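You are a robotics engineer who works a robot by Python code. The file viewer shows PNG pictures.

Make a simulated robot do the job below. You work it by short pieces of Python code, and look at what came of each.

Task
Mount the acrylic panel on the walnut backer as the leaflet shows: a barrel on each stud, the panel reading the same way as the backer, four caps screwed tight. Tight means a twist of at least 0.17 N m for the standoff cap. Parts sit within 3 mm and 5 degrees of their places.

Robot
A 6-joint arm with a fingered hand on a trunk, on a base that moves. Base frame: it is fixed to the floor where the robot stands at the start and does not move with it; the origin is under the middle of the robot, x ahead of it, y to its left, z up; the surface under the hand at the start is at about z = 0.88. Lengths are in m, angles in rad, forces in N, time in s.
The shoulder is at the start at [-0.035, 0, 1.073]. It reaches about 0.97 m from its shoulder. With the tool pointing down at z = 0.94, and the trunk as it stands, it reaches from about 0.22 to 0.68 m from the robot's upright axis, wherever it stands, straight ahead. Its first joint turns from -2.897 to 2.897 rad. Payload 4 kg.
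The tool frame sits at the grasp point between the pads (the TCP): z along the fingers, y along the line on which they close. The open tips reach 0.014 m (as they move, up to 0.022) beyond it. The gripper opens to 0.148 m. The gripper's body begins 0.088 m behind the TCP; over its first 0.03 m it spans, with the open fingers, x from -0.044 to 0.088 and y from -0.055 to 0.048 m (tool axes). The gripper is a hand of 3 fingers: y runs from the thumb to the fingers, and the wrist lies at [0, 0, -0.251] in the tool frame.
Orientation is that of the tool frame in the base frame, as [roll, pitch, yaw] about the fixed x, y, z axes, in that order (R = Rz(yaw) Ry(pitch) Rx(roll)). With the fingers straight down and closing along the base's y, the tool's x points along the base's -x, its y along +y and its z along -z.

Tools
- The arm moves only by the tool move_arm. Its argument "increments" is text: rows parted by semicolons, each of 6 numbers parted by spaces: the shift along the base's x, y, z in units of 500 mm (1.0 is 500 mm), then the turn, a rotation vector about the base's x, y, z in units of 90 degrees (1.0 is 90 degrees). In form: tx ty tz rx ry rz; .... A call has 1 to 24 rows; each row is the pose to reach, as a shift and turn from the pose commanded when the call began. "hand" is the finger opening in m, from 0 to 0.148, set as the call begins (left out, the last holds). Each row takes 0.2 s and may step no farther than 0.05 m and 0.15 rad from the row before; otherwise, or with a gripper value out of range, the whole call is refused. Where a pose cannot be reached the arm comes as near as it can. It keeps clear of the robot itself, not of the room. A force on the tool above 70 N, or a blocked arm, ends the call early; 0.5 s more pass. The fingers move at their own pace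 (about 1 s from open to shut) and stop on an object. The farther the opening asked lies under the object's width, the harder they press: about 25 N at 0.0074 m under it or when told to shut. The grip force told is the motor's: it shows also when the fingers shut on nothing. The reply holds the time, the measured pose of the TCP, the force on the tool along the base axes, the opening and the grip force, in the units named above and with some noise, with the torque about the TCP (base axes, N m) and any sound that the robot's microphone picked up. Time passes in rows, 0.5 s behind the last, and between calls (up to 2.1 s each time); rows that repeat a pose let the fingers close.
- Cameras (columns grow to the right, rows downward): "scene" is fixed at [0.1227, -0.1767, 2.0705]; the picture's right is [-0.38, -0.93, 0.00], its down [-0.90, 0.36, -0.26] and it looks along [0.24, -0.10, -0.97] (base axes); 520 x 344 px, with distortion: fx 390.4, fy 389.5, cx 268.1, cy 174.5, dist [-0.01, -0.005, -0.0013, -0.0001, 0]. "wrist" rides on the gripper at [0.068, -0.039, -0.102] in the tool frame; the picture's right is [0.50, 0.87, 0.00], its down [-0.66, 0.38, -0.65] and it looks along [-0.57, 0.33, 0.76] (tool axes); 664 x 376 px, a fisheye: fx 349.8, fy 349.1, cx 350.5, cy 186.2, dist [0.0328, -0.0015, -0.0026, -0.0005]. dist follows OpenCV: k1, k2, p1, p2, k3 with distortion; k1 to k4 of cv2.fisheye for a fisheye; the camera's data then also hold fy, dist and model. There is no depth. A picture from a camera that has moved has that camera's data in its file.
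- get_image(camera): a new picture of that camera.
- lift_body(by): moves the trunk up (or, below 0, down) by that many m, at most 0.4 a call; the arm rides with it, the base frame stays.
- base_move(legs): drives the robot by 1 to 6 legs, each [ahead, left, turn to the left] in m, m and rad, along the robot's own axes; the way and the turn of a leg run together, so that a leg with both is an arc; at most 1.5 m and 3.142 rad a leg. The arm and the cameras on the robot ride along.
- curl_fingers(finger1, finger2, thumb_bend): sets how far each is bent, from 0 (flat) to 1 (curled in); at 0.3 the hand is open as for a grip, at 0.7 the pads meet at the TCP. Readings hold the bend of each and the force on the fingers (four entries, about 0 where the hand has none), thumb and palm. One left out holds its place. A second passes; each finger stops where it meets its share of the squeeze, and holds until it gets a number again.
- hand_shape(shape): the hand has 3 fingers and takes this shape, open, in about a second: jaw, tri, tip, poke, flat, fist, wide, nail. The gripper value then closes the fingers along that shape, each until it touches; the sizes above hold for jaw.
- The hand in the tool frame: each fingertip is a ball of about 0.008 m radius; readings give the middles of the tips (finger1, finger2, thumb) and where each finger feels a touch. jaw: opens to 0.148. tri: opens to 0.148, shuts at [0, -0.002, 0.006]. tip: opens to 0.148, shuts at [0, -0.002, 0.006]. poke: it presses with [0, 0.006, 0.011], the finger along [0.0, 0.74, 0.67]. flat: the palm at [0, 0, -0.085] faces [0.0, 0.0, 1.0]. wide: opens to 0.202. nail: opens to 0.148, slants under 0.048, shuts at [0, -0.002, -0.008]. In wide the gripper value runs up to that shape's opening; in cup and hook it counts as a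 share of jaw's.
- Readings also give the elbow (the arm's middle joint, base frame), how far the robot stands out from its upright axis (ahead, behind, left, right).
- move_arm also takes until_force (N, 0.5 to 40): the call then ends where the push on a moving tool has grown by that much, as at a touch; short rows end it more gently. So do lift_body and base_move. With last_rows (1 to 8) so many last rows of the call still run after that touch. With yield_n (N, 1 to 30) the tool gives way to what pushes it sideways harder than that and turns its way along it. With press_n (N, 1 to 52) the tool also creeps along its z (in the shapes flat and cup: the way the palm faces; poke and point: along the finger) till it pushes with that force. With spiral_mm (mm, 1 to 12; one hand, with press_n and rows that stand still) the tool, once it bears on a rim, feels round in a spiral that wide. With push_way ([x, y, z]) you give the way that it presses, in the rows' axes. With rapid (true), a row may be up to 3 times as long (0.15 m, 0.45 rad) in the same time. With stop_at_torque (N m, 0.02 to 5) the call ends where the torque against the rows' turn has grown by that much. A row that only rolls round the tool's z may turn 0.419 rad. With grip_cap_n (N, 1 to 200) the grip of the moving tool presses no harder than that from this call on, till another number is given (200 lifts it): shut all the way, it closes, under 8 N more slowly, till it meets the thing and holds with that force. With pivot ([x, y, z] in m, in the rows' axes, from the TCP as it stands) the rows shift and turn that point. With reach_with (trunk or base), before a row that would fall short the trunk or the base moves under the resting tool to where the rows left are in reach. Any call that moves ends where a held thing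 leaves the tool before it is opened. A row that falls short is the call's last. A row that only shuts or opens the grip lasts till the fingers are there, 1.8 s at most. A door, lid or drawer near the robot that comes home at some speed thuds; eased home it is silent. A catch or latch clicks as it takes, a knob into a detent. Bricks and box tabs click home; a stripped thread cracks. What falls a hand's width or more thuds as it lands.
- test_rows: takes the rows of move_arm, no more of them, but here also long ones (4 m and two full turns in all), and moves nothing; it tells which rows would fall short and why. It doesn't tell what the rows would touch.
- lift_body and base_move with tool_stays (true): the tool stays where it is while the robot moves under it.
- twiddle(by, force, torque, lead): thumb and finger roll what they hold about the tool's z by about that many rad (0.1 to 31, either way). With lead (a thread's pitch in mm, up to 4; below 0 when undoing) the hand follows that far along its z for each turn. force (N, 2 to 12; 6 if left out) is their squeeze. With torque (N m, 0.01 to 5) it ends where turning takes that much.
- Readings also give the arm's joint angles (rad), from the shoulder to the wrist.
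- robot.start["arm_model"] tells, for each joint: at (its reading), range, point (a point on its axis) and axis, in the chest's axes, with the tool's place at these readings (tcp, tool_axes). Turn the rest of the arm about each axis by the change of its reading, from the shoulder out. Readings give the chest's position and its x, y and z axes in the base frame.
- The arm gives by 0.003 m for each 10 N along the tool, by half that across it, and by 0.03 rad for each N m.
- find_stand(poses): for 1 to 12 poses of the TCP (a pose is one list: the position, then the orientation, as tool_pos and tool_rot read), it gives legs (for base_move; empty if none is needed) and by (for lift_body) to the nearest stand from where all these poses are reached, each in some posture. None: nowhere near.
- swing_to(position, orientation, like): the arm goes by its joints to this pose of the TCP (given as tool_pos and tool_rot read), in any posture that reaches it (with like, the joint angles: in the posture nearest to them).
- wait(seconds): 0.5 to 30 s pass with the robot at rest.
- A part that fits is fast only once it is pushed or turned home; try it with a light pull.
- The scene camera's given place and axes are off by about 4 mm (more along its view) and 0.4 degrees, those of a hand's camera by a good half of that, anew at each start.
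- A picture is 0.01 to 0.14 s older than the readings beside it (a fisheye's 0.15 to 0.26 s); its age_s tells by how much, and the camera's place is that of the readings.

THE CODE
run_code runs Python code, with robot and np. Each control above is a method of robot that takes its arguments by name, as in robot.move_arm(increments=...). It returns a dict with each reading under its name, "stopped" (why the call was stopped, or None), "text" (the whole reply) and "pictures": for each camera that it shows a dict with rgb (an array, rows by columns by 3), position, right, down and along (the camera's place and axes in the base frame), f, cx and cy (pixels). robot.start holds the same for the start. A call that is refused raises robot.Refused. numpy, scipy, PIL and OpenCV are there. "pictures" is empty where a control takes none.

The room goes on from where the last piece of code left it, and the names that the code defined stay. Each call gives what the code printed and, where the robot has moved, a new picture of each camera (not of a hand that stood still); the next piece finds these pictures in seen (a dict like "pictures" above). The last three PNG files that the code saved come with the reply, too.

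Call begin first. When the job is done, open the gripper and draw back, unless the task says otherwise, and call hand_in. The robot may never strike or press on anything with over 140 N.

Request:
begin()

```text
The code runs in /workdir/runs/start0.
t: 0.0
tool_pos: [0.3053, -0.1605, 1.1347]
tool_rot: [-3.141, -0.001, 3.141]
wrist_force: [-0.4, 0.0, -0.1]
wrist_torque: [0.01, 0.01, -0.02]
finger_gap: 0.1479
gripper_force: 0.0
shape: jaw
bend: [0.3, 0.3, 0.3]
finger forces: [0.0, 0.0, 0.1, 0.0, 0.0, 0.0]
fingertips: [[0.0704, 0.0409, 0.0058], [-0.0715, 0.0404, 0.0059], [-0.0001, -0.0827, 0.0059]]
joint angles: [0.515, -0.161, 0.0, 1.869, 0.087, 1.285, -2.103]
elbow: [0.0095, 0.0112, 1.4478]
trunk travel left (down, up): [-0.225, 0.092]
robot x, y, heading: [-0.0055, -0.004, -0.003]
stands out: [0.389, 0.302, 0.356, 0.26]
chest position: [-0.0641, 0.0003, 1.0775]
chest axes: [[0.9857, 0.0, -0.1686], [0.0, 1.0, 0.0], [0.1686, 0.0, 0.9857]]
at 0 s; pictures: scene, wrist
```

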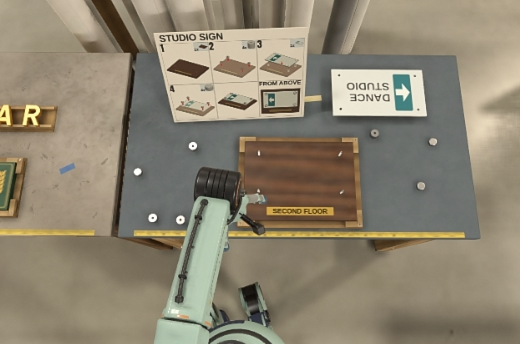

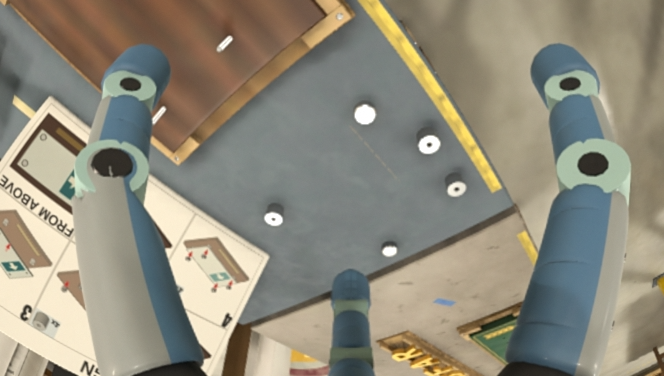

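```python
import cv2, json
from PIL import Image
s=robot.start
for k,v in s.items():
    if k not in('pictures','text'): print(k,v)
for c,p in s['pictures'].items():
    print(c,{k:v for k,v in p.items() if k!='rgb'})
im=s['pictures']['scene']['rgb']
Image.fromarray(im).crop((110,15,490,260)).resize((1520,980),Image.LANCZOS).save('a.png')
Image.fromarray(im).crop((150,20,320,130)).resize((1360,880),Image.LANCZOS).save('b.png')
Image.fromarray(s['pictures']['wrist']['rgb']).resize((1328,752),Image.LANCZOS).save('c.png')
```

```text
stopped None
t 0.0
tool_pos [0.3053, -0.1605, 1.1347]
tool_rot [-3.141, -0.001, 3.141]
wrist_force [-0.4, 0.0, -0.1]
wrist_torque [0.01, 0.01, -0.02]
finger_gap 0.1479
gripper_force 0.0
shape jaw
bend [0.3, 0.3, 0.3]
finger forces [0.0, 0.0, 0.1, 0.0, 0.0, 0.0]
fingertips [[0.0704, 0.0409, 0.0058], [-0.0715, 0.0404, 0.0059], [-0.0001, -0.0827, 0.0059]]
joint angles [0.515, -0.161, 0.0, 1.869, 0.087, 1.285, -2.103]
elbow [0.0095, 0.0112, 1.4478]
trunk travel left (down, up) [-0.225, 0.092]
robot x, y, heading [-0.0055, -0.004, -0.003]
stands out [0.389, 0.302, 0.356, 0.26]
chest position [-0.0641, 0.0003, 1.0775]
chest axes [[0.9857, 0.0, -0.1686], [0.0, 1.0, 0.0], [0.1686, 0.0, 0.9857]]
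arm_model {'at': [0.51505, -0.15987, 0.0, 1.8696, 0.08657, 1.28491, -2.10382], 'range': [[-2.86234, 2.86234], [-1.46608, 2.05949], [0.0, 0.0], [0.03491, 2.56563], [-2.86234, 2.86234], [-2.00713, 2.00713], [-3.00197, 3.00197]], 'point': [[0.03, 0.0, -0.1675], [0.03, 0.0, 0.0], [0.0144, 0.0088, 0.1109], [0.0108, 0.0109, 0.3757], [0.1107, -0.0457, 0.398], [0.3133, -0.1603, 0.3655], [0.3251, -0.1603, 0.2965]], 'axis': [[0.0, 0.0, -1.0], [0.4925, 0.8703, 0.0], [0.0, 0.0, 0.0], [0.4925, 0.8703, 0.0], [0.8619, -0.4878, -0.1385], [0.5011, 0.8611, 0.0855], [0.1687, -0.0002, -0.9857]], 'slides': [False, False, False, False, False, False, False], 'tcp': [0.3555, -0.1604, 0.1184], 'tool_axes': [[-0.9857, 0.0002, -0.1687], [0.0002, 1.0, -0.0002], [0.1687, -0.0002, -0.9857]]}
scene {'position': array([ 0.1227, -0.1767,  2.0705]), 'right': array([-0.3767, -0.9263,  0.    ]), 'down': array([-0.895 ,  0.364 , -0.2579]), 'along': array([ 0.2389, -0.0972, -0.9662]), 'f': 390.4, 'cx': 268.1, 'cy': 174.5, 'fy': 389.5, 'dist': array([-0.01  , -0.005 , -0.0013, -0.0001,  0.    ]), 'model': 'radial', 'age_s': 0.119}
wrist {'position': array([ 0.2365, -0.1998,  1.2353]), 'right': array([-0.498 ,  0.8672, -0.0016]), 'down': array([0.6557, 0.3778, 0.6537]), 'along': array([ 0.5675,  0.3244, -0.7568]), 'f': 349.8, 'cx': 350.5, 'cy': 186.2, 'fy': 349.1, 'dist': array([ 0.0328, -0.0015, -0.0026, -0.0005]), 'model': 'fisheye', 'age_s': 0.215}
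at 0 s; pictures: a.png, b.png, c.png
```

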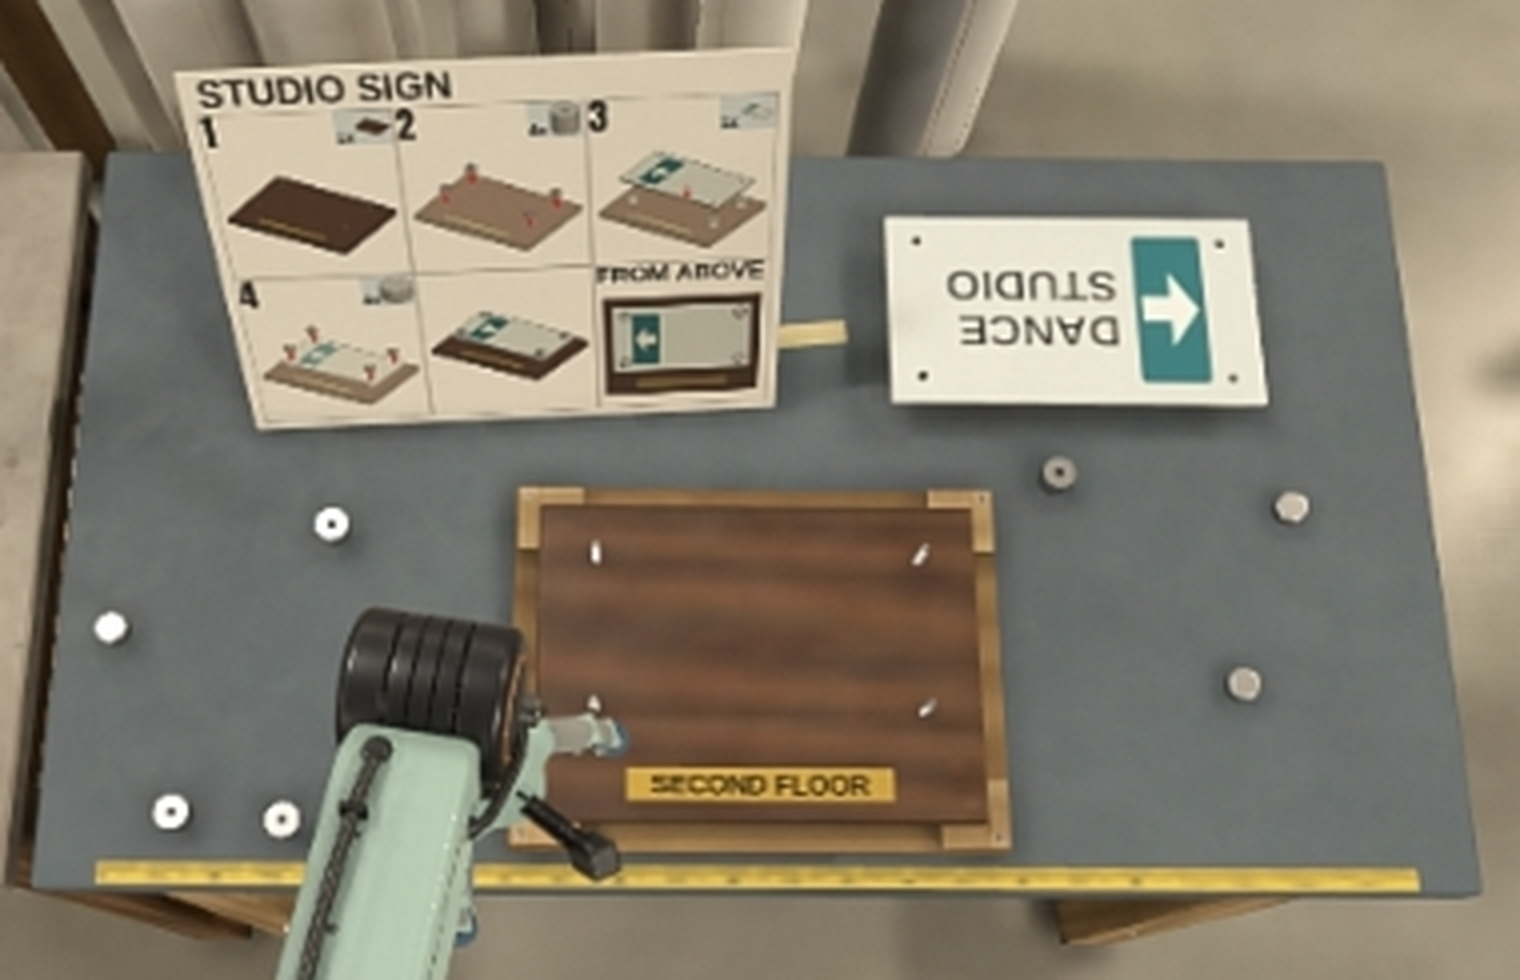

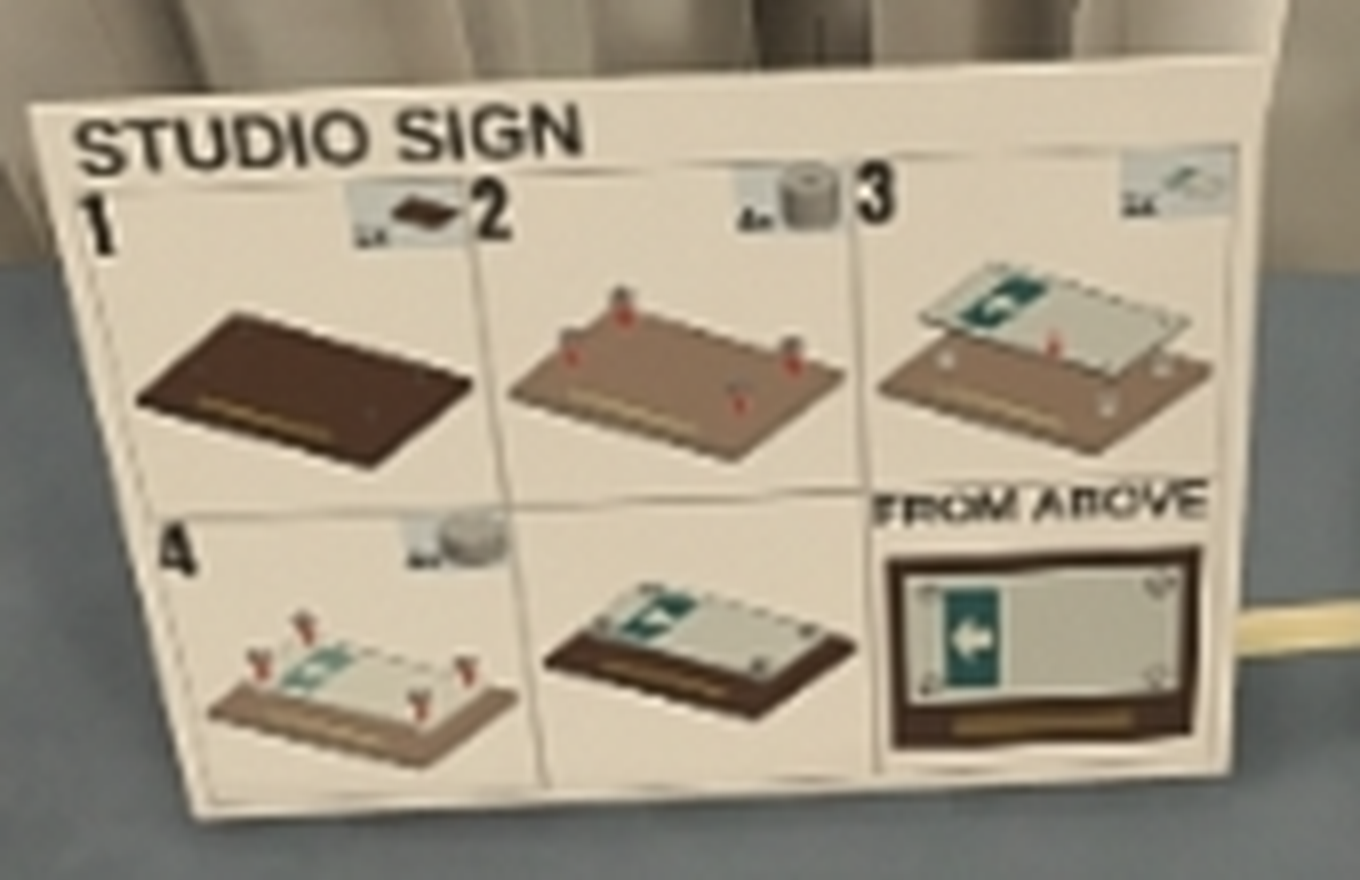

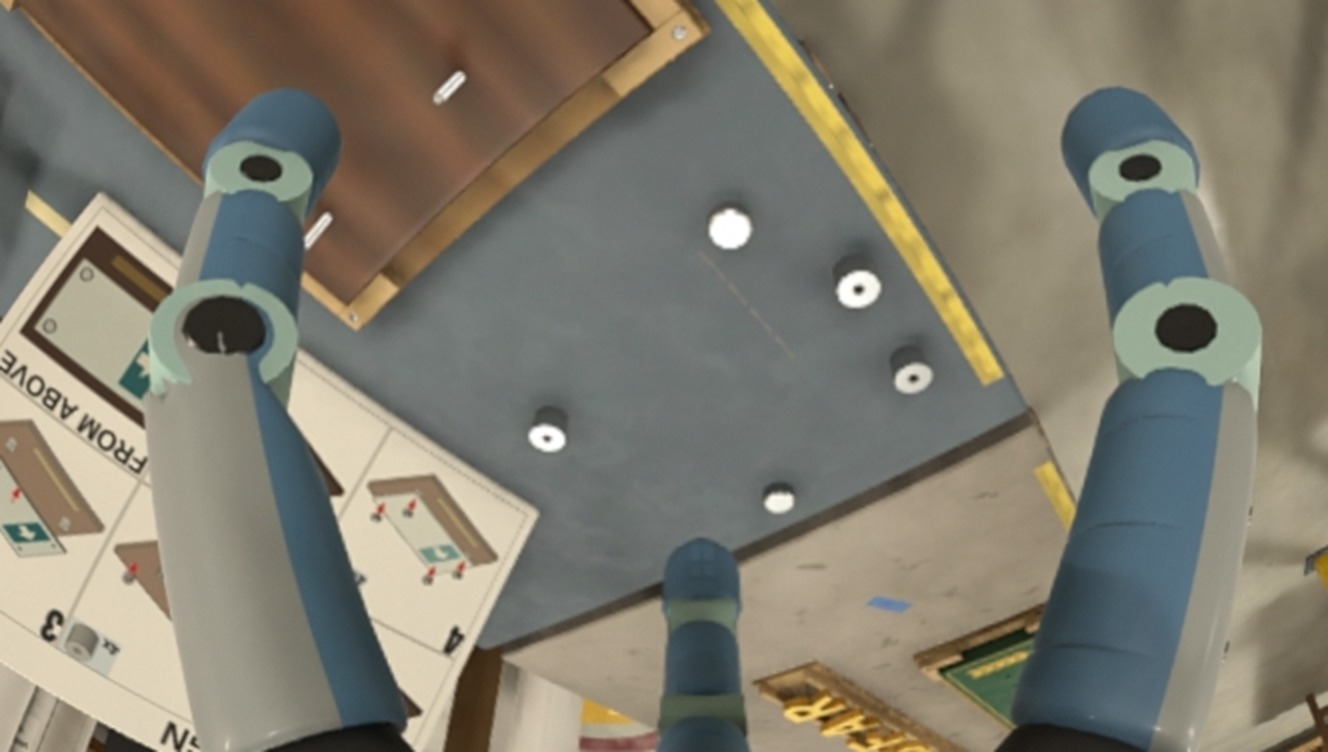

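```python
from scipy.spatial.transform import Rotation as Rot
np.set_printoptions(precision=4,suppress=True,linewidth=150)
def KD(p):
    return np.array([[p['f'],0,p['cx']],[0,p.get('fy',p['f']),p['cy']],[0,0,1.]]),np.array(p['dist'],float)
def camR(p): return np.array([p['right'],p['down'],p['along']],float).T
def ray(p,uv):
    K,D=KD(p); a=np.array(uv,float).reshape(-1,1,2)
    n=cv2.fisheye.undistortPoints(a,K,D) if p['model']=='fisheye' else cv2.undistortPoints(a,K,D)
    n=n.reshape(-1,2); d=np.c_[n,np.ones(len(n))]@camR(p).T
    d/=np.linalg.norm(d,axis=1)[:,None]
    return d if np.ndim(uv)>1 else d[0]
def onz(p,uv,z):
    d=ray(p,uv); o=np.array(p['position'])
    return o+d*((z-o[2])/d[...,2])[...,None]
def proj(p,X):
    X=np.array(X,float); one=X.ndim==1
    c=(X.reshape(-1,3)-np.array(p['position']))@camR(p); K,D=KD(p)
    if p['model']=='fisheye':
        r=np.hypot(c[:,0],c[:,1]); th=np.arctan2(r,c[:,2]); td=th*(1+D[0]*th**2+D[1]*th**4+D[2]*th**6+D[3]*th**8)
        uv=np.c_[K[0,0]*td*c[:,0]/r+K[0,2],K[1,1]*td*c[:,1]/r+K[1,2]]
    else: uv=cv2.projectPoints(c,np.zeros(3),np.zeros(3),K,D)[0].reshape(-1,2)
    return uv[0] if one else uv
def tri(obs):
    A=np.zeros((3,3));b=np.zeros(3)
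    for p,uv in obs:
        d=ray(p,uv);M=np.eye(3)-np.outer(d,d);A+=M;b+=M@np.array(p['position'])
    X=np.linalg.solve(A,b)
    return X,[np.round(proj(p,X)-uv,1) for p,uv in obs]
S0=s['pictures']['scene'];W0=s['pictures']['wrist']
def a2s(u,v): return (110+u/4-0.375,15+v/4-0.375)
pts={'B1':(331,524),'B2':(170,811),'B3':(281,818),'B4':(1059,472),'C1':(110,627),'C3':(1291,506),'C4':(1244,683),
'sFL':(596,545),'sFR':(925,547),'sNL':(594,700),'sNR':(932,702),
'p1':(884,217),'p2':(1248,220),'p3':(1268,404),'p4':(891,403),'h1':(916,241),'h2':(1219,244),'h3':(1233,379),'h4':(923,376),
'k1':(541,506),'k2':(971,511),'k3':(985,822),'t1':(108,153),'t2':(1384,163),'t3':(1480,890),'t4':(35,885),'l1':(258,430),'l2':(775,407)}
for k,v in pts.items(): print(k,onz(S0,a2s(*v),0.88),onz(S0,a2s(*v),0.92))
for k,w in {'B1':(547,438),'B2':(913,378),'B3':(858,289),'C1':(779,497),'sNL':(438,99)}.items():
    print(k,tri([(S0,a2s(*pts[k])),(W0,(w[0]/2-.25,w[1]/2-.25))]))
print(onz(W0,(365,114),0.895))
```

```text
B1 [ 0.5982 -0.1069  0.88  ] [ 0.5822 -0.1092  0.92  ]
B2 [0.4245 0.0848 0.88  ] [0.4144 0.076  0.92  ]
B3 [0.3874 0.0075 0.88  ] [0.3785 0.0013 0.92  ]
B4 [ 0.4176 -0.6697  0.88  ] [ 0.4077 -0.6532  0.92  ]
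C1 [0.5826 0.0839 0.88  ] [0.5672 0.0751 0.92  ]
C3 [ 0.3203 -0.831   0.88  ] [ 0.3137 -0.809   0.92  ]
C4 [ 0.2037 -0.7264  0.88  ] [ 0.201 -0.708  0.92 ]
sFL [ 0.5013 -0.2979  0.88  ] [ 0.4886 -0.2939  0.92  ]
sFR [ 0.4003 -0.5417  0.88  ] [ 0.391  -0.5294  0.92  ]
sNL [ 0.3834 -0.2491  0.88  ] [ 0.3746 -0.2467  0.92  ]
sNR [ 0.2824 -0.493   0.88  ] [ 0.277  -0.4824  0.92  ]
p1 [ 0.6822 -0.634   0.88  ] [ 0.6634 -0.6187  0.92  ]
p2 [ 0.563  -0.9205  0.88  ] [ 0.5482 -0.8956  0.92  ]
p3 [ 0.4064 -0.856   0.88  ] [ 0.3969 -0.8331  0.92  ]
p4 [ 0.5242 -0.5683  0.88  ] [ 0.5108 -0.5552  0.92  ]
h1 [ 0.6513 -0.6497  0.88  ] [ 0.6335 -0.6338  0.92  ]
h2 [ 0.5521 -0.8869  0.88  ] [ 0.5377 -0.8631  0.92  ]
h3 [ 0.4372 -0.8396  0.88  ] [ 0.4266 -0.8174  0.92  ]
h4 [ 0.5362 -0.6029  0.88  ] [ 0.5223 -0.5886  0.92  ]
k1 [ 0.5489 -0.2691  0.88  ] [ 0.5346 -0.266   0.92  ]
k2 [ 0.4141 -0.589   0.88  ] [ 0.4044 -0.5751  0.92  ]
k3 [ 0.1814 -0.4909  0.88  ] [ 0.1794 -0.4803  0.92  ]
t1 [ 0.9905 -0.0403  0.88  ] [ 0.9614 -0.0449  0.92  ]
t2 [ 0.5676 -1.0557  0.88  ] [ 0.5527 -1.0262  0.92  ]
t3 [-0.0084 -0.8173  0.88  ] [-0.004  -0.7957  0.92  ]
t4 [0.409  0.1973 0.88  ] [0.3994 0.1848 0.92  ]
l1 [ 0.6977 -0.0784  0.88  ] [ 0.6784 -0.0817  0.92  ]
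l2 [ 0.5569 -0.4785  0.88  ] [ 0.5423 -0.4684  0.92  ]
B1 (array([ 0.5916, -0.1142,  0.901 ]), [array([ 1.7, -1.2]), array([4.4, 0.7])])
B2 (array([0.4283, 0.0824, 0.8817]), [array([ 0.2, -1.5]), array([ 2.9, -1.6])])
B3 (array([0.3923, 0.006 , 0.8766]), [array([ 0.2, -1.5]), array([ 3.2, -1.8])])
C1 (array([0.5892, 0.0815, 0.8729]), [array([ 0.8, -1.5]), array([ 3.2, -0.8])])
sNL (array([ 0.3609, -0.2463,  0.9756]), [array([1.2, 0.1]), array([2.6, 3.1])])
[ 0.3922 -0.0926  0.895 ]
at 0 s; pictures: none, as the robot has not moved
```

```python
def Rm(rpy): return Rot.from_euler('xyz',rpy).as_matrix()
def rpy(R): return Rot.from_matrix(R).as_euler('xyz')
R0=np.array([[-1,0,0],[0,1,0],[0,0,-1.]])
def Rz(a): return Rot.from_rotvec([0,0,a]).as_matrix()
def Rdown(deg): return Rz(np.radians(deg))@R0
def pose(p,R): return [float(x) for x in list(p)+list(rpy(R))]
for i in range(3):
    r=robot.wait(seconds=0.5); print(r['tool_pos'],r['tool_rot'],r['wrist_force'],r['wrist_torque'],r['robot x, y, heading'])
print(r['text'])
print(r.keys())
P={'B1':(0.59,-0.11),'B2':(0.42,0.08),'B3':(0.385,0.0),'B4':(0.41,-0.66),'C1':(0.58,0.08),'C2':(0.39,-0.09),'C3':(0.32,-0.82),'C4':(0.2,-0.72),'pan':(0.53,-0.73),'sFL':(0.49,-0.29),'sFR':(0.39,-0.53),'sNL':(0.375,-0.247),'sNR':(0.277,-0.48)}
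print(robot.find_stand(poses=[pose([*P[k],0.9],Rdown(-22)) for k in ['B1','B2','B3','C1','C2','sFL','sFR','sNL','sNR']])['text'])
print(robot.find_stand(poses=[pose([*P[k],0.9],Rdown(-22)) for k in ['B4','C3','C4','pan','sFL','sFR','sNL','sNR']])['text'])
print(robot.find_stand(poses=[pose([*P[k],0.9],Rdown(-22)) for k in ['B1','B2','C1','B4','C3','C4','pan','sFL','sFR','sNL','sNR']])['text'])
```

```text
[0.3053, -0.1605, 1.1346] [-3.141, -0.001, 3.141] [0.1, -0.4, -0.7] [0.05, -0.02, -0.03] [-0.0055, -0.004, -0.003]
[0.3053, -0.1605, 1.1347] [-3.141, -0.001, 3.141] [0.5, 0.2, 0.6] [-0.01, -0.01, 0.0] [-0.0055, -0.004, -0.003]
[0.3053, -0.1605, 1.1347] [-3.141, -0.001, 3.141] [-0.2, -0.2, 0.8] [-0.03, 0.01, -0.02] [-0.0055, -0.004, -0.003]
t: 1.5
tool_pos: [0.3053, -0.1605, 1.1347]
tool_rot: [-3.141, -0.001, 3.141]
wrist_force: [-0.2, -0.2, 0.8]
mean force: [0.29, -0.02, -0.07]
wrist_torque: [-0.03, 0.01, -0.02]
finger_gap: 0.1479
gripper_force: 0.1
shape: jaw
bend: [0.3, 0.3, 0.3]
finger forces: [0.0, 0.0, 0.0, 0.0, 0.0, 0.1]
fingertips: [[0.0704, 0.0409, 0.0058], [-0.0715, 0.0404, 0.0059], [-0.0001, -0.0827, 0.0059]]
joint angles: [0.515, -0.161, 0.0, 1.869, 0.087, 1.285, -2.103]
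elbow: [0.0095, 0.0112, 1.4478]
trunk travel left (down, up): [-0.225, 0.092]
robot x, y, heading: [-0.0055, -0.004, -0.003]
stands out: [0.389, 0.302, 0.356, 0.26]
chest position: [-0.0641, 0.0003, 1.0775]
chest axes: [[0.9857, 0.0, -0.1686], [0.0, 1.0, 0.0], [0.1686, 0.0, 0.9857]]
dict_keys(['stopped', 'text', 't', 'tool_pos', 'tool_rot', 'wrist_force', 'mean force', 'wrist_torque', 'finger_gap', 'gripper_force', 'shape', 'bend', 'finger forces', 'fingertips', 'joint angles', 'elbow', 'trunk travel left (down, up)', 'robot x, y, heading', 'stands out', 'chest position', 'chest axes', 'pictures'])
legs: [[0.075, -0.075, 0.0]]
by: 0.0
legs: [[0.075, -0.45, 0.0]]
by: -0.1
legs: [[0.15, -0.225, 0.0]]
by: -0.1
at 2 s; pictures: scene, wrist
```

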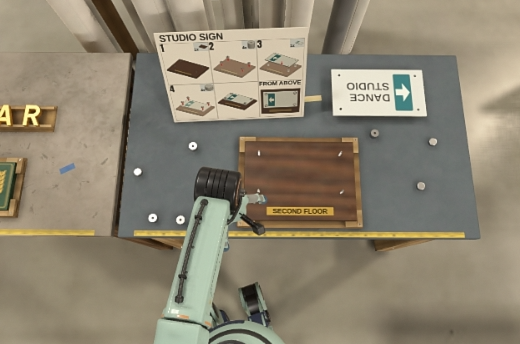

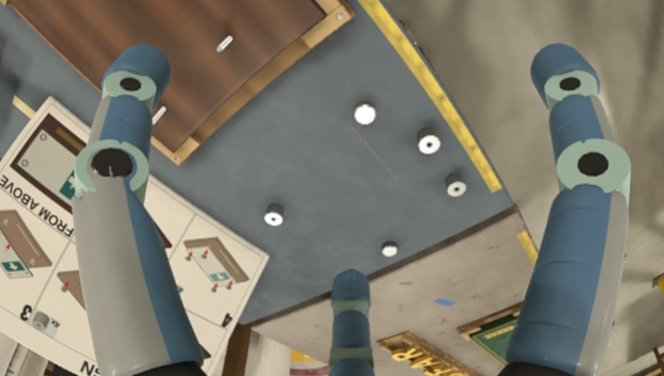

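```python
CMD={'p':np.array(r['tool_pos']),'R':R0.copy()}
LAST={'r':r}
def sync(r=None):
    r=r or LAST['r']; CMD['p']=np.array(r['tool_pos'],float); CMD['R']=Rm(r['tool_rot'])
def rows_to(p,R,step=0.04,astep=0.13,minrows=1):
    dp=np.array(p,float)-CMD['p']; rv=Rot.from_matrix(R@CMD['R'].T).as_rotvec()
    n=max(minrows,int(np.ceil(np.linalg.norm(dp)/step)),int(np.ceil(np.linalg.norm(rv)/astep)))
    return [(dp*(i+1)/n,rv*(i+1)/n) for i in range(n)]
def fmt(rows): return '; '.join(' '.join('%.6f'%x for x in list(d/0.5)+list(v/(np.pi/2))) for d,v in rows)
def brief(r):
    R=Rm(r['tool_rot']); yaw=np.degrees(np.arctan2(-R[1,0],-R[0,0]))
    print('t%.0f'%r['t'],'pos',r['tool_pos'],'yaw %.1f'%yaw,'z',np.round(R[:,2],3),'F',r.get('mean force',r['wrist_force']),'T',r['wrist_torque'],'gap',r['finger_gap'],'gf',r['gripper_force'],'q7',r['joint angles'][-1],'stop:',r['stopped'],[ (k,r[k]) for k in r if 'sound' in k or 'heard' in k])
def go(p=None,R=None,step=0.04,astep=0.13,hold=0,minrows=1,quiet=False,**kw):
    p=CMD['p'].copy() if p is None else np.array(p,float); R=CMD['R'].copy() if R is None else R
    while True:
        rows=rows_to(p,R,step,astep,minrows)
        if len(rows)+hold>24:
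            rr=rows[:min(24,len(rows)-1)]; last=False
        else: rr=rows+[rows[-1]]*hold; last=True
        r=robot.move_arm(increments=fmt(rr),**kw); LAST['r']=r
        if r['stopped']:
            sync(r); break
        CMD['p']=CMD['p']+rr[-1][0]; CMD['R']=Rot.from_rotvec(rr[-1][1]).as_matrix()@CMD['R']
        if np.linalg.norm(np.array(r['tool_pos'])-CMD['p'])>0.008 and not kw.get('press_n'):
            print('!! off by',np.array(r['tool_pos'])-CMD['p']); print(r['text']); break
        if last: break
    if not quiet: brief(r)
    return r
def turn_to(deg,p=None,cur=None,**kw):
    # continuous yaw tracking
    cur=YAW[0]; p0=CMD['p'].copy(); p=p0 if p is None else np.array(p,float)
    n=max(1,int(np.ceil(abs(deg-cur)/150)))
    for i in range(n):
        r=go(p0+(p-p0)*(i+1)/n,Rdown(cur+(deg-cur)*(i+1)/n),**kw)
        if r['stopped']: break
    YAW[0]=deg
    return r
YAW=[0.0]
SH={}
def shot(name,cam='wrist',save=None,scale=2):
    r=robot.get_image(camera=cam); p=dict(r['pictures'][cam]); 
    if 'tool_pos' in r: p['tp']=np.array(r['tool_pos']); p['tr']=Rm(r['tool_rot']); p['rd']={k:v for k,v in r.items() if k!='pictures'}
    SH[name]=p
    if save: 
        h,w=p['rgb'].shape[:2]; Image.fromarray(p['rgb']).resize((w*scale,h*scale),Image.LANCZOS).save(save)
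    return p
turn_to(0,[0.36,-0.06,1.02]); p=shot('v1',save='a.png'); print(p.keys())
turn_to(-80,[0.42,0.03,1.02]); shot('v2',save='b.png')
turn_to(-120,[0.42,-0.2,1.04]); shot('v3',save='c.png');
```

```text
t3 pos [0.3624, -0.0593, 1.0215] yaw -0.1 z [-0.001 -0.004 -1.   ] F [0.3, 0.0, 0.7] T [0.01, 0.0, 0.01] gap 0.1479 gf 0.1 q7 -1.747 stop: None []
dict_keys(['position', 'right', 'down', 'along', 'f', 'cx', 'cy', 'fy', 'dist', 'model', 'age_s', 'rgb'])
t6 pos [0.4187, 0.0308, 1.0199] yaw -80.2 z [ 0.001 -0.005 -1.   ] F [-0.4, -0.2, -0.6] T [0.0, 0.01, 0.01] gap 0.1479 gf 0.1 q7 -0.082 stop: None []
t7 pos [0.4215, -0.2001, 1.0386] yaw -120.2 z [ 0.     0.003 -1.   ] F [-0.7, -0.1, 0.3] T [0.0, -0.02, 0.03] gap 0.1479 gf 0.0 q7 0.04 stop: None []
at 7 s; pictures: scene, wrist, a.png, b.png, c.png
```

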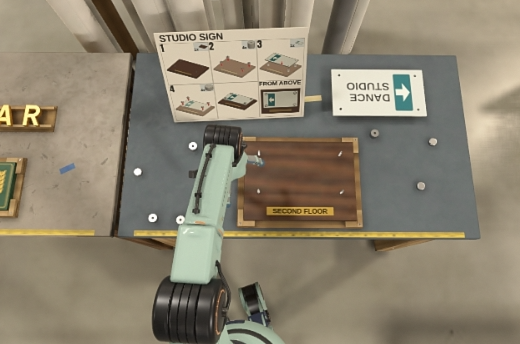

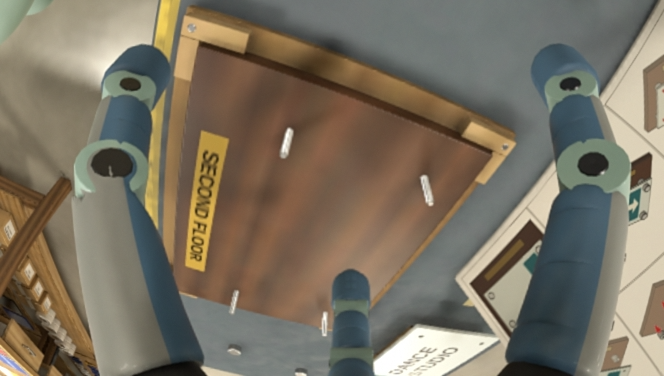

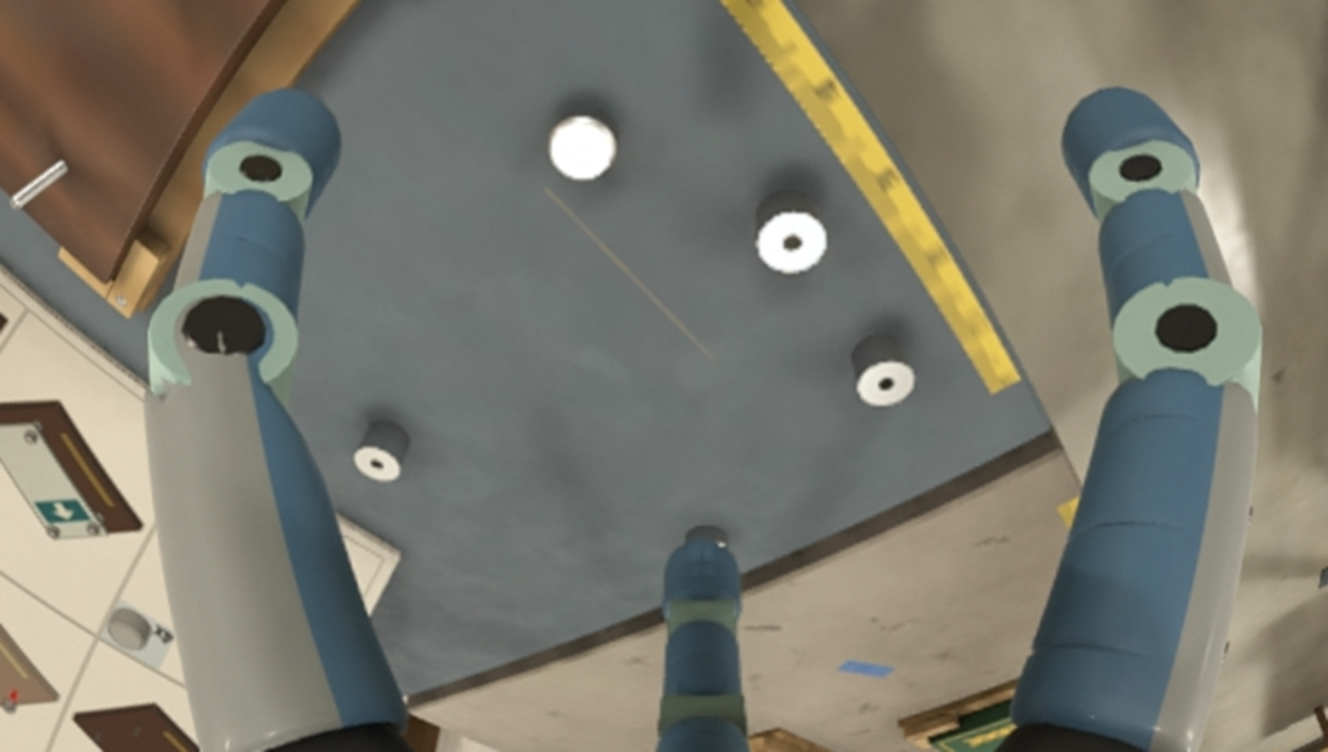

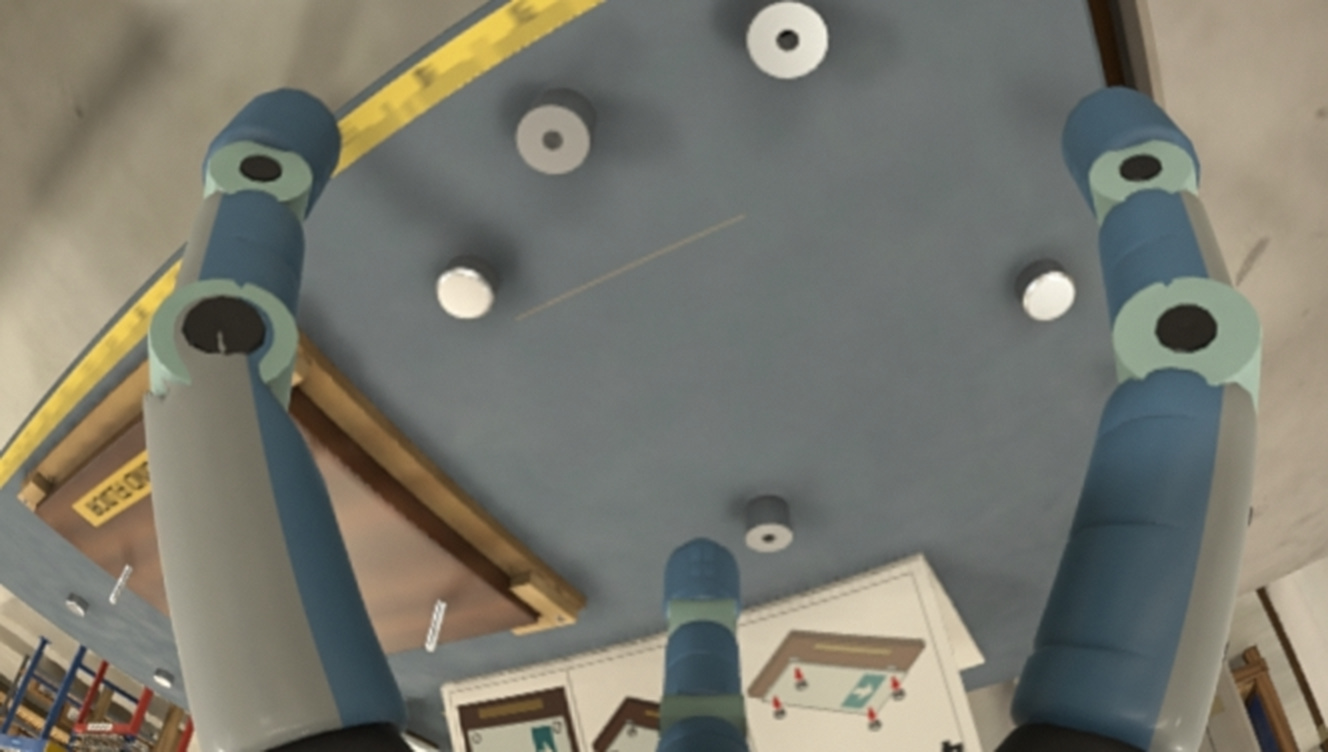

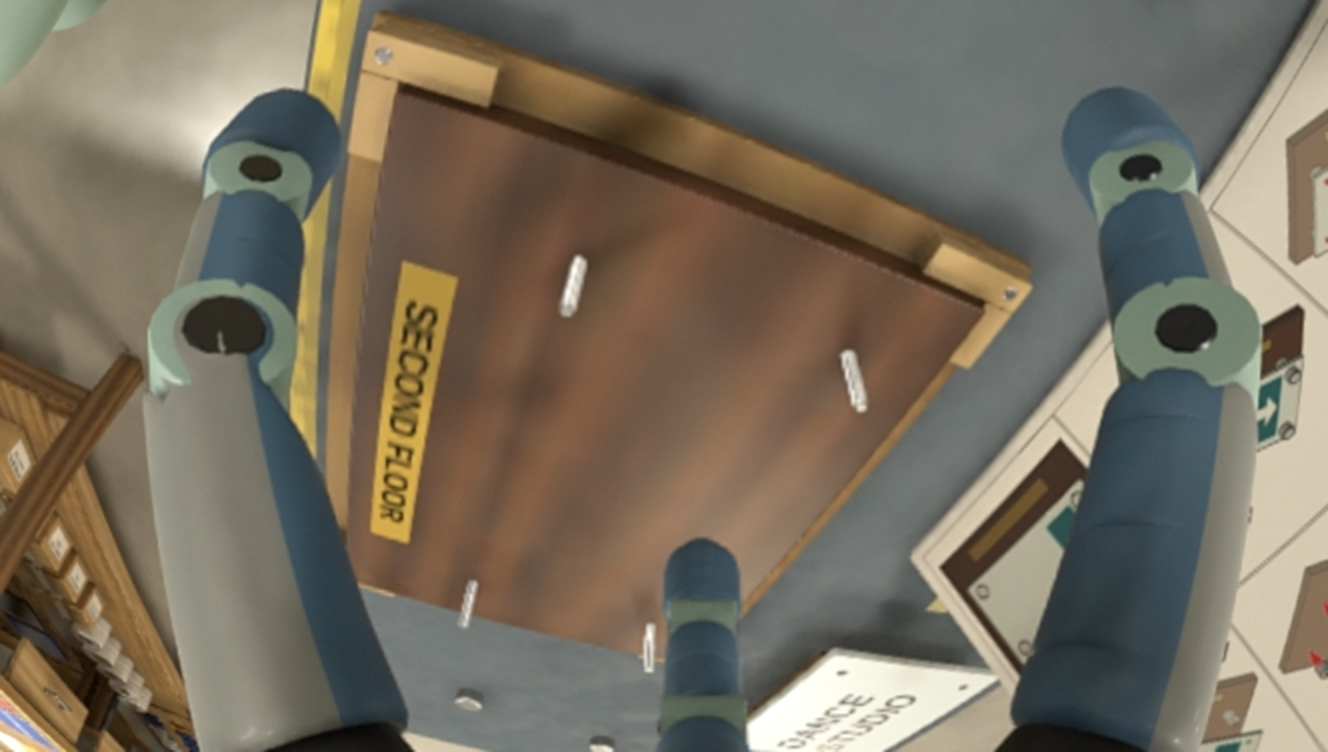

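```python
def shot(name,cam='wrist',save=None,scale=2,w=0.6):
    rd=robot.wait(seconds=w); LAST['r']=rd
    r=robot.get_image(camera=cam); p=dict(r['pictures'][cam]); 
    p['tp']=np.array(rd['tool_pos']); p['tr']=Rm(rd['tool_rot']); p['rd']={k:v for k,v in rd.items() if k!='pictures'}
    SH[name]=p
    if cam=='wrist': print(name,'tp',p['tp'],'err',np.round((p['tp']-CMD['p'])*1000,1),'rot err',np.round(np.degrees(Rot.from_matrix(p['tr']@CMD['R'].T).as_rotvec()),2),'cam in tool',p['tr'].T@(p['position']-p['tp']))
    if save: 
        h,w=p['rgb'].shape[:2]; Image.fromarray(p['rgb']).resize((w*scale,h*scale),Image.LANCZOS).save(save)
    return p
print(robot.get_image(camera='wrist').keys())
shot('c0')
turn_to(-200,[0.40,-0.14,1.04]); shot('c1',save='a.png'); shot('c1b',w=2)
turn_to(-140,[0.42,0.02,1.0]); shot('c2',save='b.png')
turn_to(-60,[0.40,0.02,0.98]); shot('c3')
turn_to(0,[0.38,-0.02,0.98]); shot('c4')
turn_to(60,[0.42,-0.05,1.0]); shot('c5',save='c.png')
```

```text
dict_keys(['stopped', 'text', 'taken', 'pictures'])
c0 tp [ 0.4217 -0.1996  1.0387] err [ 1.7  0.4 -1.3] rot err [-0.02 -0.16 -0.01] cam in tool [ 0.0689 -0.0388 -0.1018]
t10 pos [0.4011, -0.1412, 1.0395] yaw 160.0 z [ 0.001  0.001 -1.   ] F [-0.4, 0.2, -0.9] T [-0.01, 0.0, 0.01] gap 0.1479 gf 0.1 q7 1.548 stop: None []
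c1 tp [ 0.4013 -0.1412  1.04  ] err [ 1.3 -1.2  0. ] rot err [ 0.09 -0.03  0.  ] cam in tool [ 0.0667 -0.0394 -0.1007]
c1b tp [ 0.4013 -0.1412  1.0399] err [ 1.3 -1.2 -0.1] rot err [ 0.09 -0.03  0.  ] cam in tool [ 0.0667 -0.0395 -0.1008]
t15 pos [0.4197, 0.021, 1.0013] yaw -140.1 z [ 0.003  0.001 -1.   ] F [-0.4, -0.7, 0.0] T [0.01, 0.01, 0.01] gap 0.1479 gf 0.0 q7 0.927 stop: None []
c2 tp [0.4193 0.0191 1.0014] err [-0.7 -0.9  1.4] rot err [ 0.04 -0.19 -0.01] cam in tool [ 0.0697 -0.0411 -0.1014]
t18 pos [0.3989, 0.0197, 0.9808] yaw -60.0 z [ 0.002  0.005 -1.   ] F [-0.7, 0.5, -1.1] T [0.0, 0.02, 0.02] gap 0.1479 gf 0.0 q7 -0.471 stop: None []
c3 tp [0.3991 0.0198 0.9808] err [-0.9 -0.2  0.8] rot err [ 0.1  -0.05 -0.14] cam in tool [ 0.0697 -0.0387 -0.1018]
t21 pos [0.3807, -0.0188, 0.9799] yaw 0.3 z [-0.001  0.005 -1.   ] F [0.7, 1.3, -0.9] T [0.01, -0.01, -0.01] gap 0.1479 gf 0.0 q7 -1.642 stop: None []
c4 tp [ 0.381  -0.0188  0.9798] err [ 1.   1.2 -0.2] rot err [0.15 0.   0.15] cam in tool [ 0.0682 -0.0394 -0.1022]
t24 pos [0.4212, -0.0499, 1.002] yaw 60.0 z [-0.002  0.002 -1.   ] F [-0.5, -0.4, 0.4] T [-0.02, -0.02, 0.04] gap 0.1479 gf 0.0 q7 -2.749 stop: None []
c5 tp [ 0.4212 -0.0498  1.0019] err [1.2 0.2 1.9] rot err [ 0.14  0.02 -0.21] cam in tool [ 0.0667 -0.039  -0.1022]
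at 24 s; pictures: scene, wrist, a.png, b.png, c.png
```

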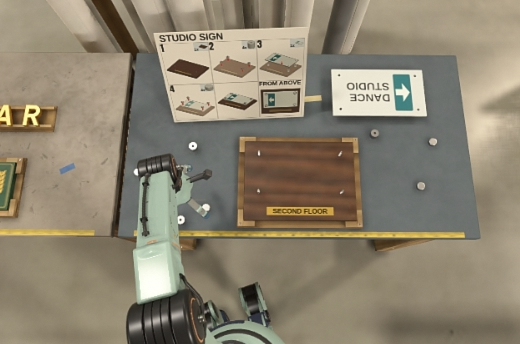

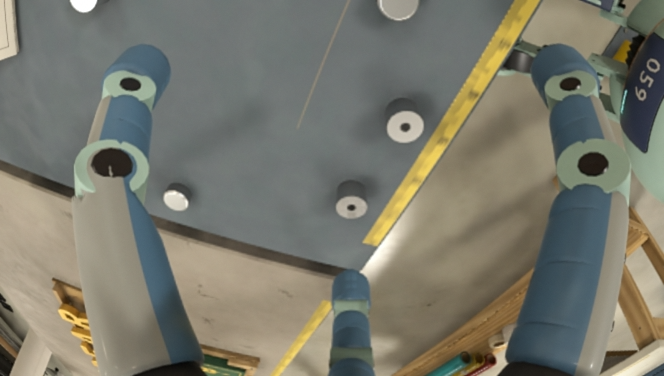

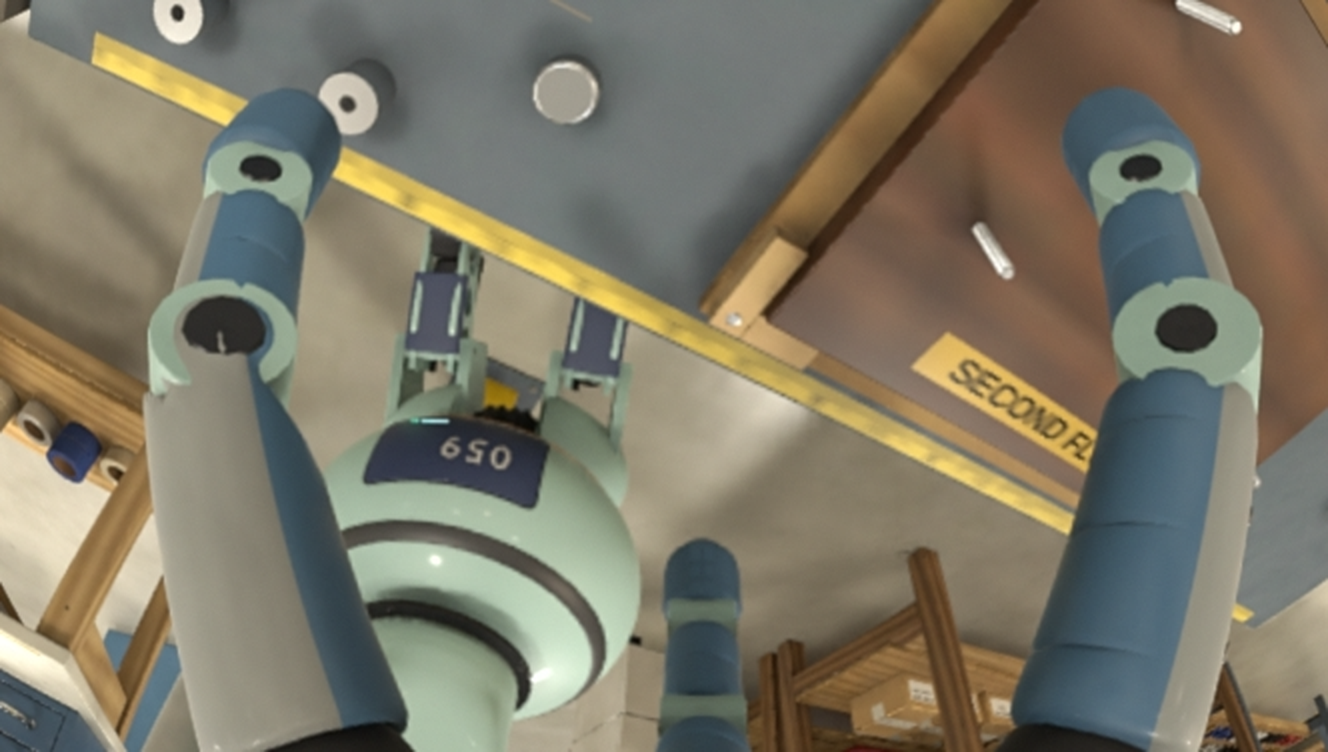

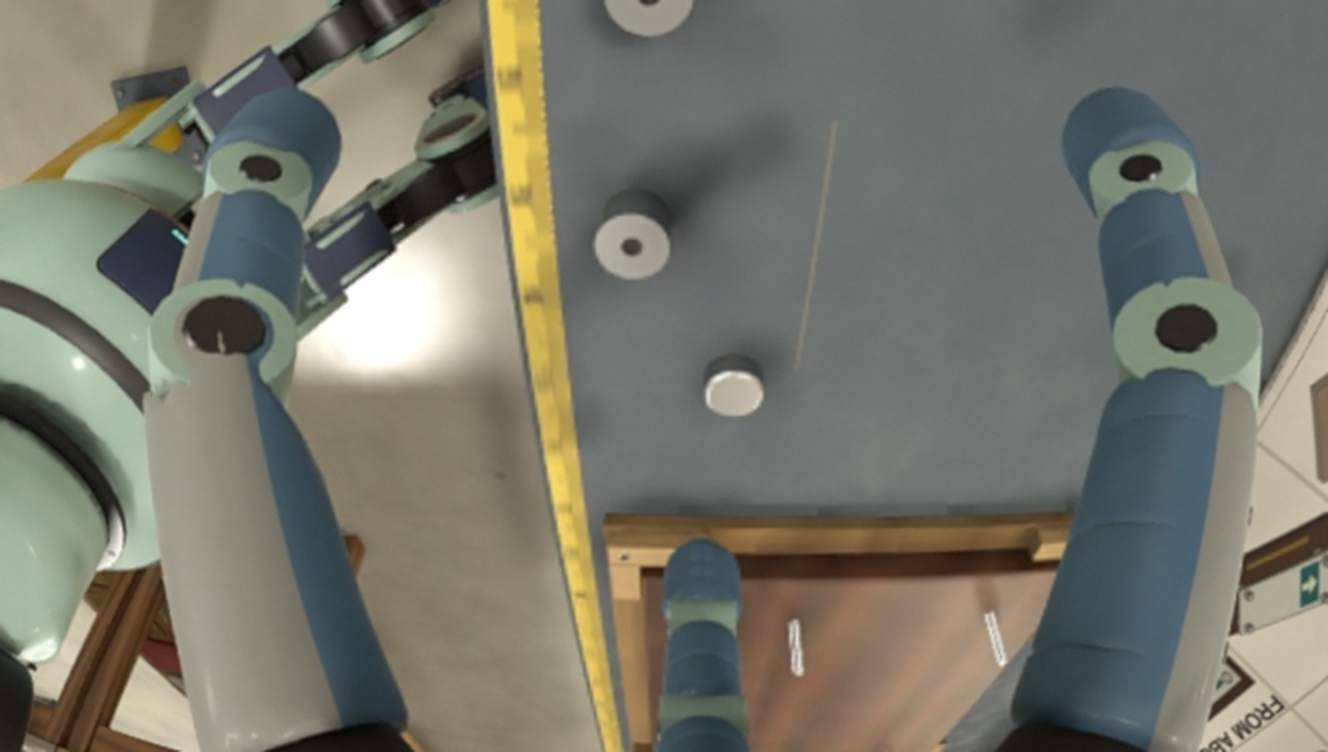

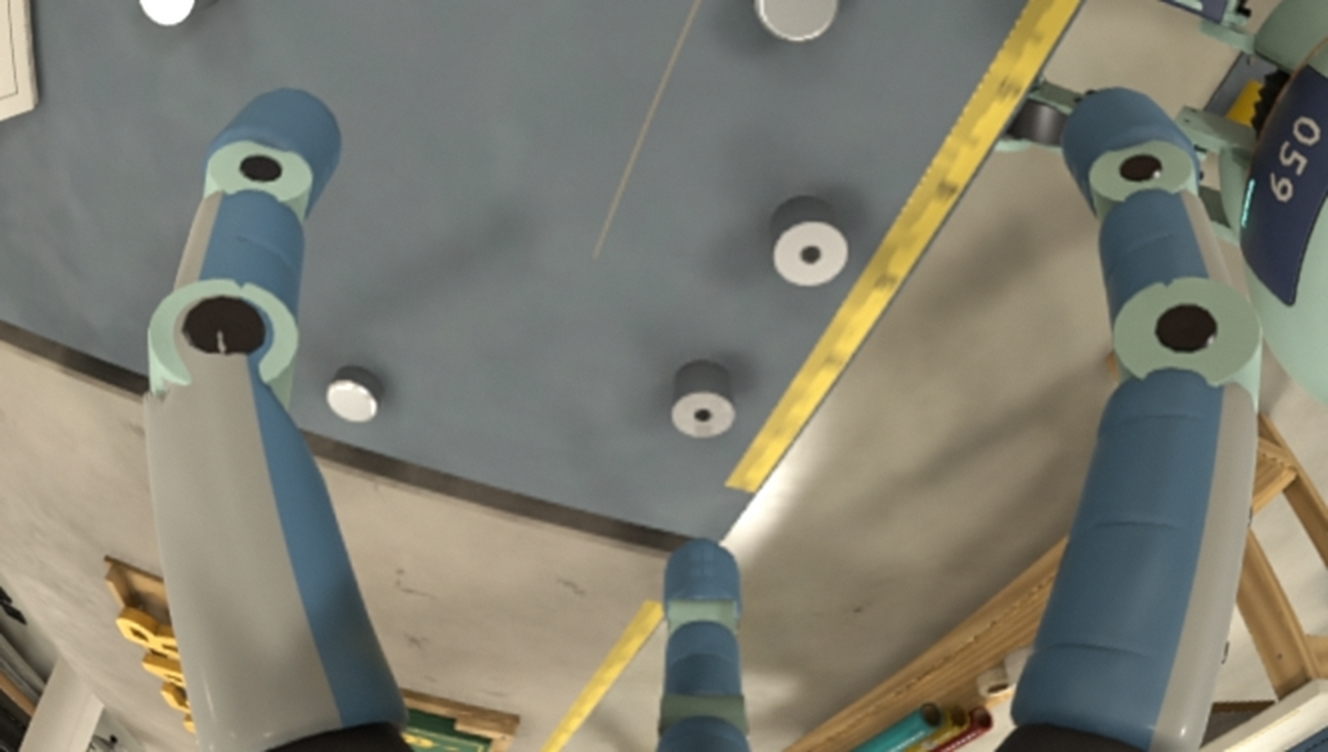

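```python
cn=np.array([0.068,-0.039,-0.102])
for k in ['c0','c1','c2','c3','c4','c5']:
    p=SH[k]; print(k,'cam-implied tcp',p['position']-p['tr']@cn,'tp',p['tp'],'rotvec cam in tool',np.degrees(Rot.from_matrix(p['tr'].T@camR(p)).as_rotvec()), p['rd']['robot x, y, heading'],p['rd']['chest position'])
Image.fromarray(SH['c3']['rgb']).resize((1328,752),Image.LANCZOS).save('a.png')
Image.fromarray(SH['c4']['rgb']).resize((1328,752),Image.LANCZOS).save('b.png')
```

```text
c0 cam-implied tcp [ 0.4223 -0.1989  1.0385] tp [ 0.4217 -0.1996  1.0387] rotvec cam in tool [-37.0261 -21.4029  57.1832] [-0.0055, -0.004, -0.003] [-0.0641, 0.0003, 1.0775]
c1 cam-implied tcp [ 0.4002 -0.1403  1.0387] tp [ 0.4013 -0.1412  1.04  ] rotvec cam in tool [-36.9573 -21.3574  57.3107] [-0.0055, -0.004, -0.003] [-0.0641, 0.0003, 1.0775]
c2 cam-implied tcp [0.4193 0.0218 1.0008] tp [0.4193 0.0191 1.0014] rotvec cam in tool [-37.0575 -21.4598  57.278 ] [-0.0055, -0.004, -0.003] [-0.0641, 0.0003, 1.0775]
c3 cam-implied tcp [0.3985 0.0214 0.9806] tp [0.3991 0.0198 0.9808] rotvec cam in tool [-37.0081 -21.2615  57.3296] [-0.0055, -0.004, -0.003] [-0.0641, 0.0003, 1.0775]
c4 cam-implied tcp [ 0.3808 -0.0192  0.98  ] tp [ 0.381  -0.0188  0.9798] rotvec cam in tool [-37.0823 -21.358   57.4927] [-0.0055, -0.004, -0.003] [-0.0641, 0.0003, 1.0775]
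c5 cam-implied tcp [ 0.4219 -0.0487  1.0021] tp [ 0.4212 -0.0498  1.0019] rotvec cam in tool [-36.9104 -21.3134  57.3796] [-0.0055, -0.004, -0.003] [-0.0641, 0.0003, 1.0775]
at 24 s; pictures: a.png, b.png
```

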